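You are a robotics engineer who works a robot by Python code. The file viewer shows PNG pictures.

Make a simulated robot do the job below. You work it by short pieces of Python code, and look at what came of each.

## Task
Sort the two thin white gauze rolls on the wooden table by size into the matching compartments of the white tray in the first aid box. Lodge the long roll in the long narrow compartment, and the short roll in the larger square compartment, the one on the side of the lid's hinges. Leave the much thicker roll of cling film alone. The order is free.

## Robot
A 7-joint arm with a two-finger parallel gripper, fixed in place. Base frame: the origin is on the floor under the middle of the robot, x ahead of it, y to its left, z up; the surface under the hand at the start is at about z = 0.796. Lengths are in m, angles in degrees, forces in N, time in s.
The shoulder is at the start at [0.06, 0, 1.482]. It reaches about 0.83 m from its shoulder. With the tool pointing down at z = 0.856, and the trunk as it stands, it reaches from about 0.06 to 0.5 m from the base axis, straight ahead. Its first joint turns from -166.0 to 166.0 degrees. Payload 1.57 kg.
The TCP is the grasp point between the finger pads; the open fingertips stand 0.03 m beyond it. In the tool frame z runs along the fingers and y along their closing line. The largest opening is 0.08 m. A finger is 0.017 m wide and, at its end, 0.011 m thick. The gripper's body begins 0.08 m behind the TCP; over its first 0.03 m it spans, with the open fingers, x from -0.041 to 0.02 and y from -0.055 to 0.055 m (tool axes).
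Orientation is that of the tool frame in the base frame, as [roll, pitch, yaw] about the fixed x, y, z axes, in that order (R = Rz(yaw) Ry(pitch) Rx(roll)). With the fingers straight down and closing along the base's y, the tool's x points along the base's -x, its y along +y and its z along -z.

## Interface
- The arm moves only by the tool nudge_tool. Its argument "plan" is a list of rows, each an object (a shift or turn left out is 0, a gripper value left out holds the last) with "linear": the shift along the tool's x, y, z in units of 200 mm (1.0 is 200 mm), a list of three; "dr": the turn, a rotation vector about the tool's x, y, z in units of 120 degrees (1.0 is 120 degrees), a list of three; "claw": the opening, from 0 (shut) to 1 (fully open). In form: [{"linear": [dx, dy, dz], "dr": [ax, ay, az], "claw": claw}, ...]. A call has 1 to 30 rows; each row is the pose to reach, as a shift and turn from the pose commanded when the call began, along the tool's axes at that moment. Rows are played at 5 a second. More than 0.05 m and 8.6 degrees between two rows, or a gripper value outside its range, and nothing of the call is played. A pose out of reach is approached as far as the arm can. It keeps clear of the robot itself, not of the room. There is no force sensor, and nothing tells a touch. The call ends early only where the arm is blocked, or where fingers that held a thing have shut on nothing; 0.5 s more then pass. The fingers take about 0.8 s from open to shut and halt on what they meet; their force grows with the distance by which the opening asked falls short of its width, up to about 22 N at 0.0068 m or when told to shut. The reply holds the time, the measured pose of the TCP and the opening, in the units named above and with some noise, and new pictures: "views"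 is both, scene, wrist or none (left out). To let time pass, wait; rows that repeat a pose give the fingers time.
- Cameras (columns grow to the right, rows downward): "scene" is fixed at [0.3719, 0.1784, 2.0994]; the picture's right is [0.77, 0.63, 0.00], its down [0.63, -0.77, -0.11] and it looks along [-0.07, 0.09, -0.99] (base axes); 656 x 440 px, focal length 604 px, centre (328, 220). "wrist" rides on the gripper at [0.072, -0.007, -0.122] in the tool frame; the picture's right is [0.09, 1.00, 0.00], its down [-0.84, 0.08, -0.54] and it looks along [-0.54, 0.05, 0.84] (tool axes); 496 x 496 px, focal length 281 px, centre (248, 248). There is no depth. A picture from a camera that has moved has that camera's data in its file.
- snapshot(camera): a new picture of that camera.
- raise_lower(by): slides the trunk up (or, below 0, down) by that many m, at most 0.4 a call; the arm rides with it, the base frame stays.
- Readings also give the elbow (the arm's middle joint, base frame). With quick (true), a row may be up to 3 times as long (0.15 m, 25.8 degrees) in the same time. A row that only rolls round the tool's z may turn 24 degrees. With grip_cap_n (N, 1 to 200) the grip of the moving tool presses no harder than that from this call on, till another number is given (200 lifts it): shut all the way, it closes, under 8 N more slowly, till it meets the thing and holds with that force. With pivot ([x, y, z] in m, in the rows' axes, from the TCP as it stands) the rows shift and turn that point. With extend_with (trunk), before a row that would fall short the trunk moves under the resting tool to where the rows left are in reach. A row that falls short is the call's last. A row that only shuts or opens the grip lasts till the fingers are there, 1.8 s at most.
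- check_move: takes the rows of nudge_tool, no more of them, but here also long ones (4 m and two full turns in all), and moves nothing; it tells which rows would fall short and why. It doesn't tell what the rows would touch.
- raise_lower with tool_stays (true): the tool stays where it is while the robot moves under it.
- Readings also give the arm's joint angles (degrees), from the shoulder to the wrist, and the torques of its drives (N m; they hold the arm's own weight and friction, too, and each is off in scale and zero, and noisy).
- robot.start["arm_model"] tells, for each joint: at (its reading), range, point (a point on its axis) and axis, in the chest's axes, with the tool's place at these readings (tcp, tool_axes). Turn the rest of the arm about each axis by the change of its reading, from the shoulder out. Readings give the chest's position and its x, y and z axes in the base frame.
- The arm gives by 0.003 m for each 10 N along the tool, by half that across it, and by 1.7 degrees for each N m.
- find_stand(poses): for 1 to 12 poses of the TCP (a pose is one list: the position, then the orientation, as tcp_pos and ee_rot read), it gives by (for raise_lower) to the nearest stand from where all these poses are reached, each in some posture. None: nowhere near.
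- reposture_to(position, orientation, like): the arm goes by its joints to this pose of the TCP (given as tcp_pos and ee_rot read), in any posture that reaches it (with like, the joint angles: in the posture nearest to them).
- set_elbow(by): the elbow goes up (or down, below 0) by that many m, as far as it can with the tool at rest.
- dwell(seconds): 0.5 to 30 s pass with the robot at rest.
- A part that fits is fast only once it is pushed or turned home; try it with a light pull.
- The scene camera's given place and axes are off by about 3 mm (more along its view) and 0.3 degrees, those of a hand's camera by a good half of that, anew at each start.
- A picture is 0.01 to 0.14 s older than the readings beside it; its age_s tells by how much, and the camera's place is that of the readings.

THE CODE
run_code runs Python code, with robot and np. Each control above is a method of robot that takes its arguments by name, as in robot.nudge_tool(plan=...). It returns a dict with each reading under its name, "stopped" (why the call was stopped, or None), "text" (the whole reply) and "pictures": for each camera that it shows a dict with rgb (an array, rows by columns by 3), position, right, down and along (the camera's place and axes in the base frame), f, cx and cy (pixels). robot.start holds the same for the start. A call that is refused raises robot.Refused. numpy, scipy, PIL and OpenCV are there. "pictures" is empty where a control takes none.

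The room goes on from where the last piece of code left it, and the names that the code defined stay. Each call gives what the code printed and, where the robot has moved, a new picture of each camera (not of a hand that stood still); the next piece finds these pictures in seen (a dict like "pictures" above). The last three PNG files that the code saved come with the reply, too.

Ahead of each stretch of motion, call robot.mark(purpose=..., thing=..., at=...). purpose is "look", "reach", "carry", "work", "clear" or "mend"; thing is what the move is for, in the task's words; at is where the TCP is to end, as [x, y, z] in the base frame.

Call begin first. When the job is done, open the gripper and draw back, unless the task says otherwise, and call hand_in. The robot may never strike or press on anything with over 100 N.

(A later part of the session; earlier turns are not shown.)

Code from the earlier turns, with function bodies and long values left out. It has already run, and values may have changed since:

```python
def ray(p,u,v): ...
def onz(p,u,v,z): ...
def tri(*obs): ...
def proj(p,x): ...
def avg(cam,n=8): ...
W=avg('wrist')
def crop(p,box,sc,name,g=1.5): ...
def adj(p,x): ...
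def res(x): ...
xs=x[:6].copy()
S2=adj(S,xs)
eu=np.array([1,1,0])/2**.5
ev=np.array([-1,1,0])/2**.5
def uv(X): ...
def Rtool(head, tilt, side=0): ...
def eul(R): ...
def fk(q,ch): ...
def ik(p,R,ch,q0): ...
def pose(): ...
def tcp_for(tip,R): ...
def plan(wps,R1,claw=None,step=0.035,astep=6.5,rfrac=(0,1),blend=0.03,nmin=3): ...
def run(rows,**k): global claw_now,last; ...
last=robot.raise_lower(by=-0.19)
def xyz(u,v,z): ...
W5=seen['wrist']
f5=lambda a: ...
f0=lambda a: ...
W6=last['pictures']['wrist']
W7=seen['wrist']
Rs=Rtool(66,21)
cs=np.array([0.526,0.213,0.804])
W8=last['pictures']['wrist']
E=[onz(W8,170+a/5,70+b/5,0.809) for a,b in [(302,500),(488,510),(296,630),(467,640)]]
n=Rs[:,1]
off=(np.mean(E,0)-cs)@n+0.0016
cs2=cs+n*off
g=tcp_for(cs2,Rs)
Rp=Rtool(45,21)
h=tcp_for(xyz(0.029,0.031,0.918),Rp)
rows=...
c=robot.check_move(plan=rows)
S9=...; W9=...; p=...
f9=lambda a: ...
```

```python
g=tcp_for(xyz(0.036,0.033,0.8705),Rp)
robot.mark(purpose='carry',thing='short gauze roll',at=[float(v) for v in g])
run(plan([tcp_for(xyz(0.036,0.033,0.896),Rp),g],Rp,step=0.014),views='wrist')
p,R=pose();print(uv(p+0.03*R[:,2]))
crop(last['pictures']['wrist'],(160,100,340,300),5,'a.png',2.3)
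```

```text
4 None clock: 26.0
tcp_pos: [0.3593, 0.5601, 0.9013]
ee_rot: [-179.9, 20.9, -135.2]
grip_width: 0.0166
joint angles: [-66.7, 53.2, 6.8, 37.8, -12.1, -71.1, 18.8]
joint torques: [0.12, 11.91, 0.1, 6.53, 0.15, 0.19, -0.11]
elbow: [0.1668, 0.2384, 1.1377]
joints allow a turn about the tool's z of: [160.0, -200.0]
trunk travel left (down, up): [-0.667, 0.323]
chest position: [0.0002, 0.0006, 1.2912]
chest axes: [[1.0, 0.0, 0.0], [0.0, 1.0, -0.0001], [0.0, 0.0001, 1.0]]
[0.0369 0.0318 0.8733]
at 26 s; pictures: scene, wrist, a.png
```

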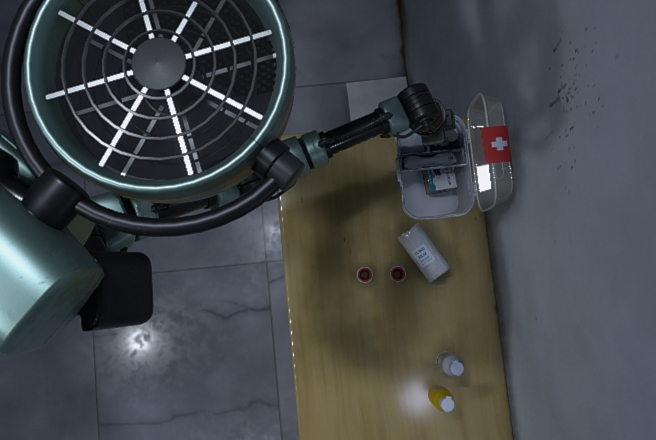

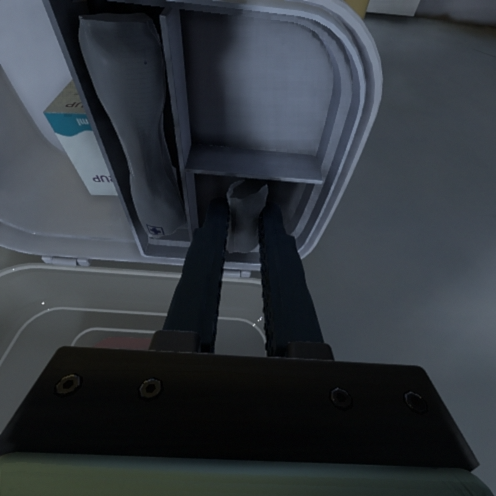

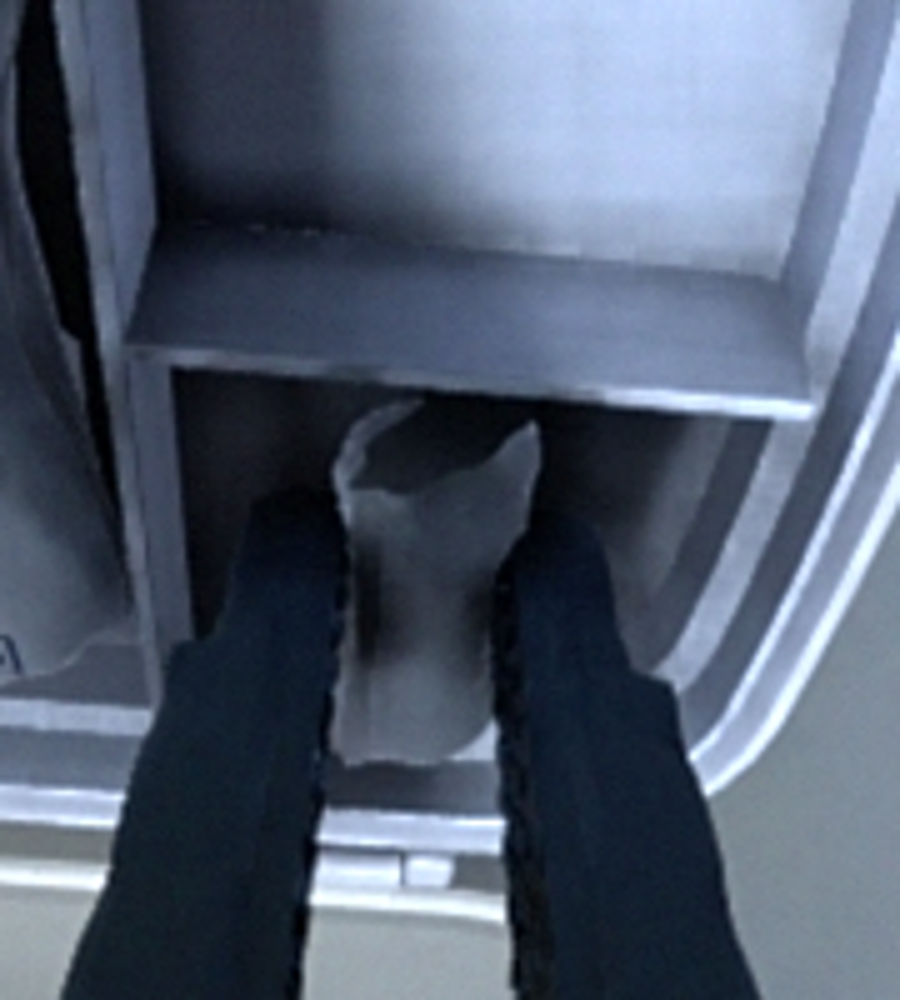

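```python
end=tcp_for(xyz(-0.085,0.0,0.965),Rp)
robot.mark(purpose='clear',thing='short gauze roll',at=[float(v) for v in end])
p,R=pose()
d=R.T@(np.array([0,0,-0.0015])+0.001*ev)/0.2
run([{'linear':[float(v) for v in d],'claw':c} for c in (0.29,0.37)],views='wrist')
crop(last['pictures']['wrist'],(160,100,340,300),5,'a.png',2.3)
p,R=pose()
rows=plan([p-0.012*eu+[0,0,0.065],end],Rp,claw=1.0,rfrac=(0.3,0.95),step=0.03)
c=robot.check_move(plan=rows);print(c['text'])
if 'every row' in c['text'] and last['grip_width']>0.027:
    run(rows,views='both')
    crop(last['pictures']['wrist'],(130,110,380,330),4,'b.png',1.8)
    crop(last['pictures']['scene'],(385,105,485,185),10,'c.png')
```

```text
2 None clock: 26.7
tcp_pos: [0.3574, 0.5598, 0.8991]
ee_rot: [-179.9, 20.8, -135.1]
grip_width: 0.0298
joint angles: [-66.8, 53.1, 6.8, 37.7, -12.1, -70.8, 18.9]
joint torques: [-0.39, 12.04, 0.09, 6.55, 0.05, 0.24, -0.02]
elbow: [0.1668, 0.2384, 1.1377]
joints allow a turn about the tool's z of: [160.0, -200.0]
trunk travel left (down, up): [-0.667, 0.323]
chest position: [0.0002, 0.0005, 1.2912]
chest axes: [[1.0, 0.0, 0.0], [0.0, 1.0, 0.0], [0.0, 0.0, 1.0]]
every row is in reach
8 None clock: 28.7
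tcp_pos: [0.297, 0.452, 0.9933]
ee_rot: [179.7, 21.2, -134.9]
grip_width: 0.08
joint angles: [-72.1, 29.7, 8.5, 97.6, -11.3, -106.3, 13.8]
joint torques: [-0.23, 10.11, -0.17, 5.34, 0.06, 0.13, 0.04]
elbow: [0.1173, 0.1655, 1.0463]
joints allow a turn about the tool's z of: [200.0, -250.0]
trunk travel left (down, up): [-0.667, 0.323]
chest position: [0.0002, 0.0005, 1.291]
chest axes: [[1.0, 0.0, 0.0], [0.0, 1.0, 0.0], [0.0, 0.0, 1.0]]
at 29 s; pictures: scene, wrist, a.png, b.png, c.png
```

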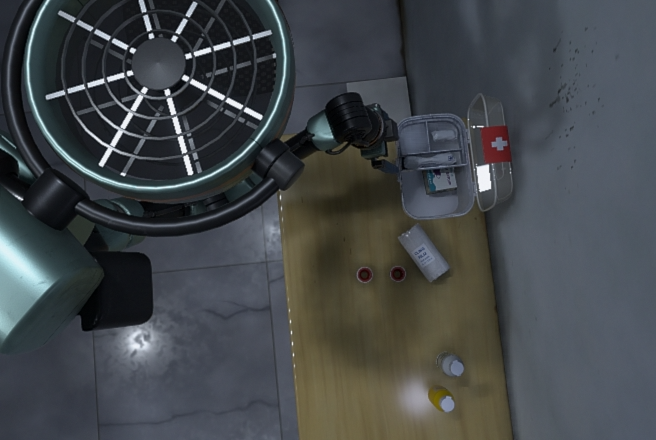

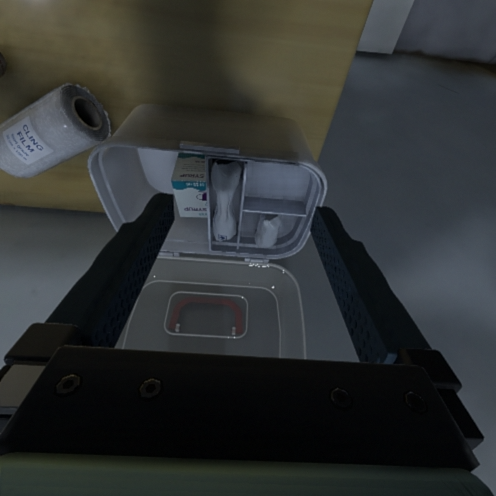

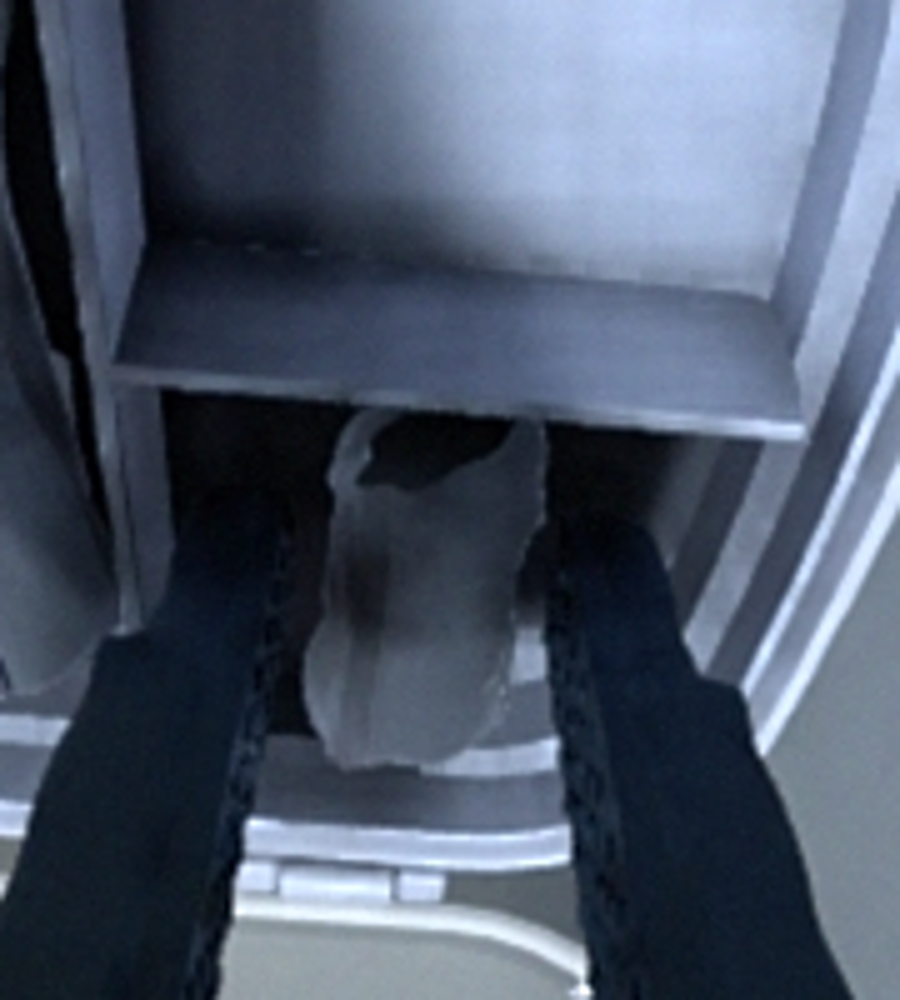

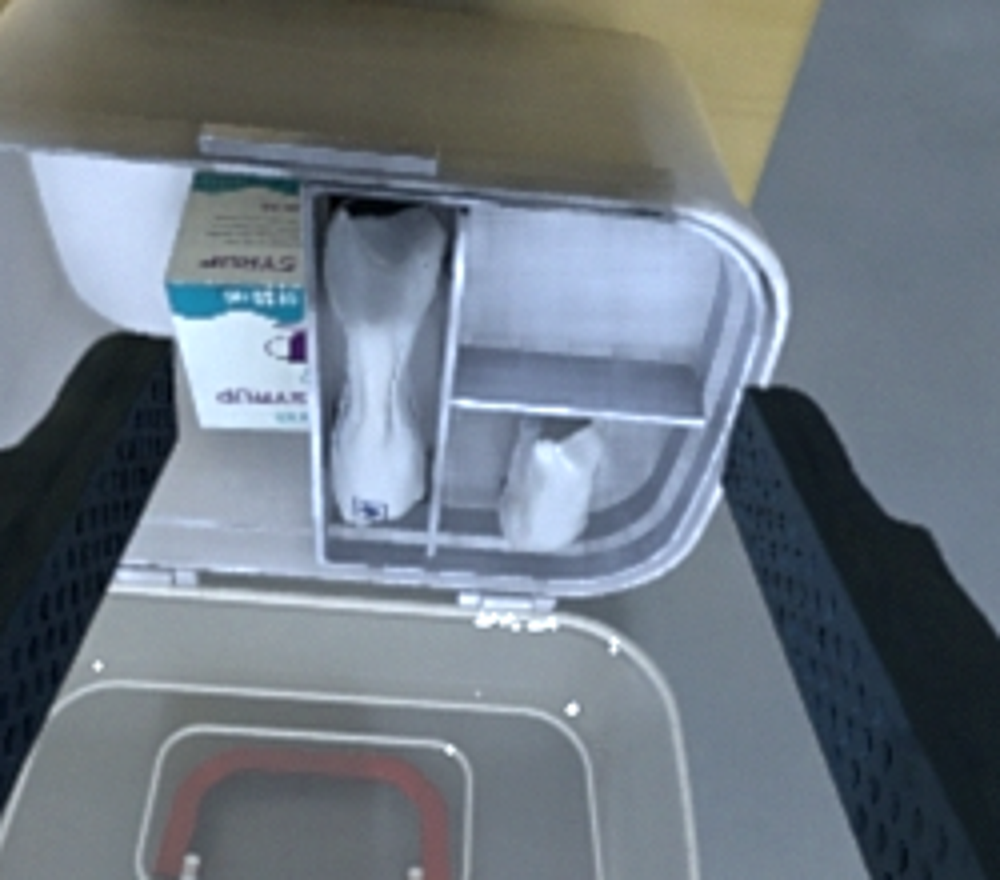

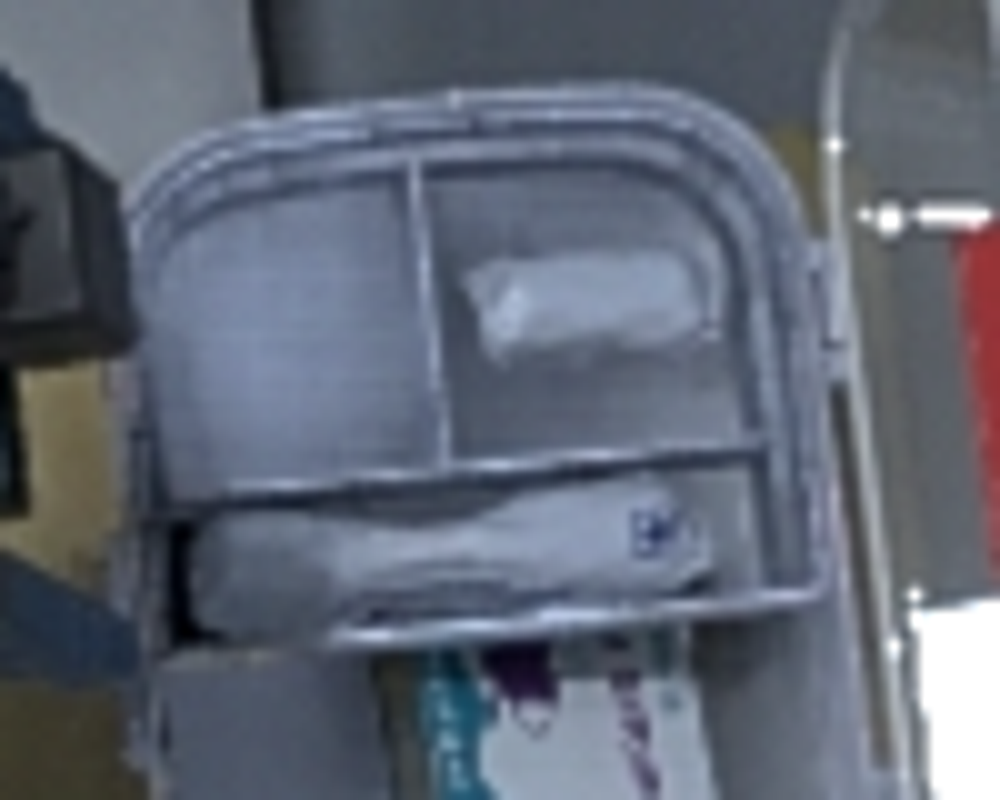

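Request:
hand_in()

```text
Handed in.
```

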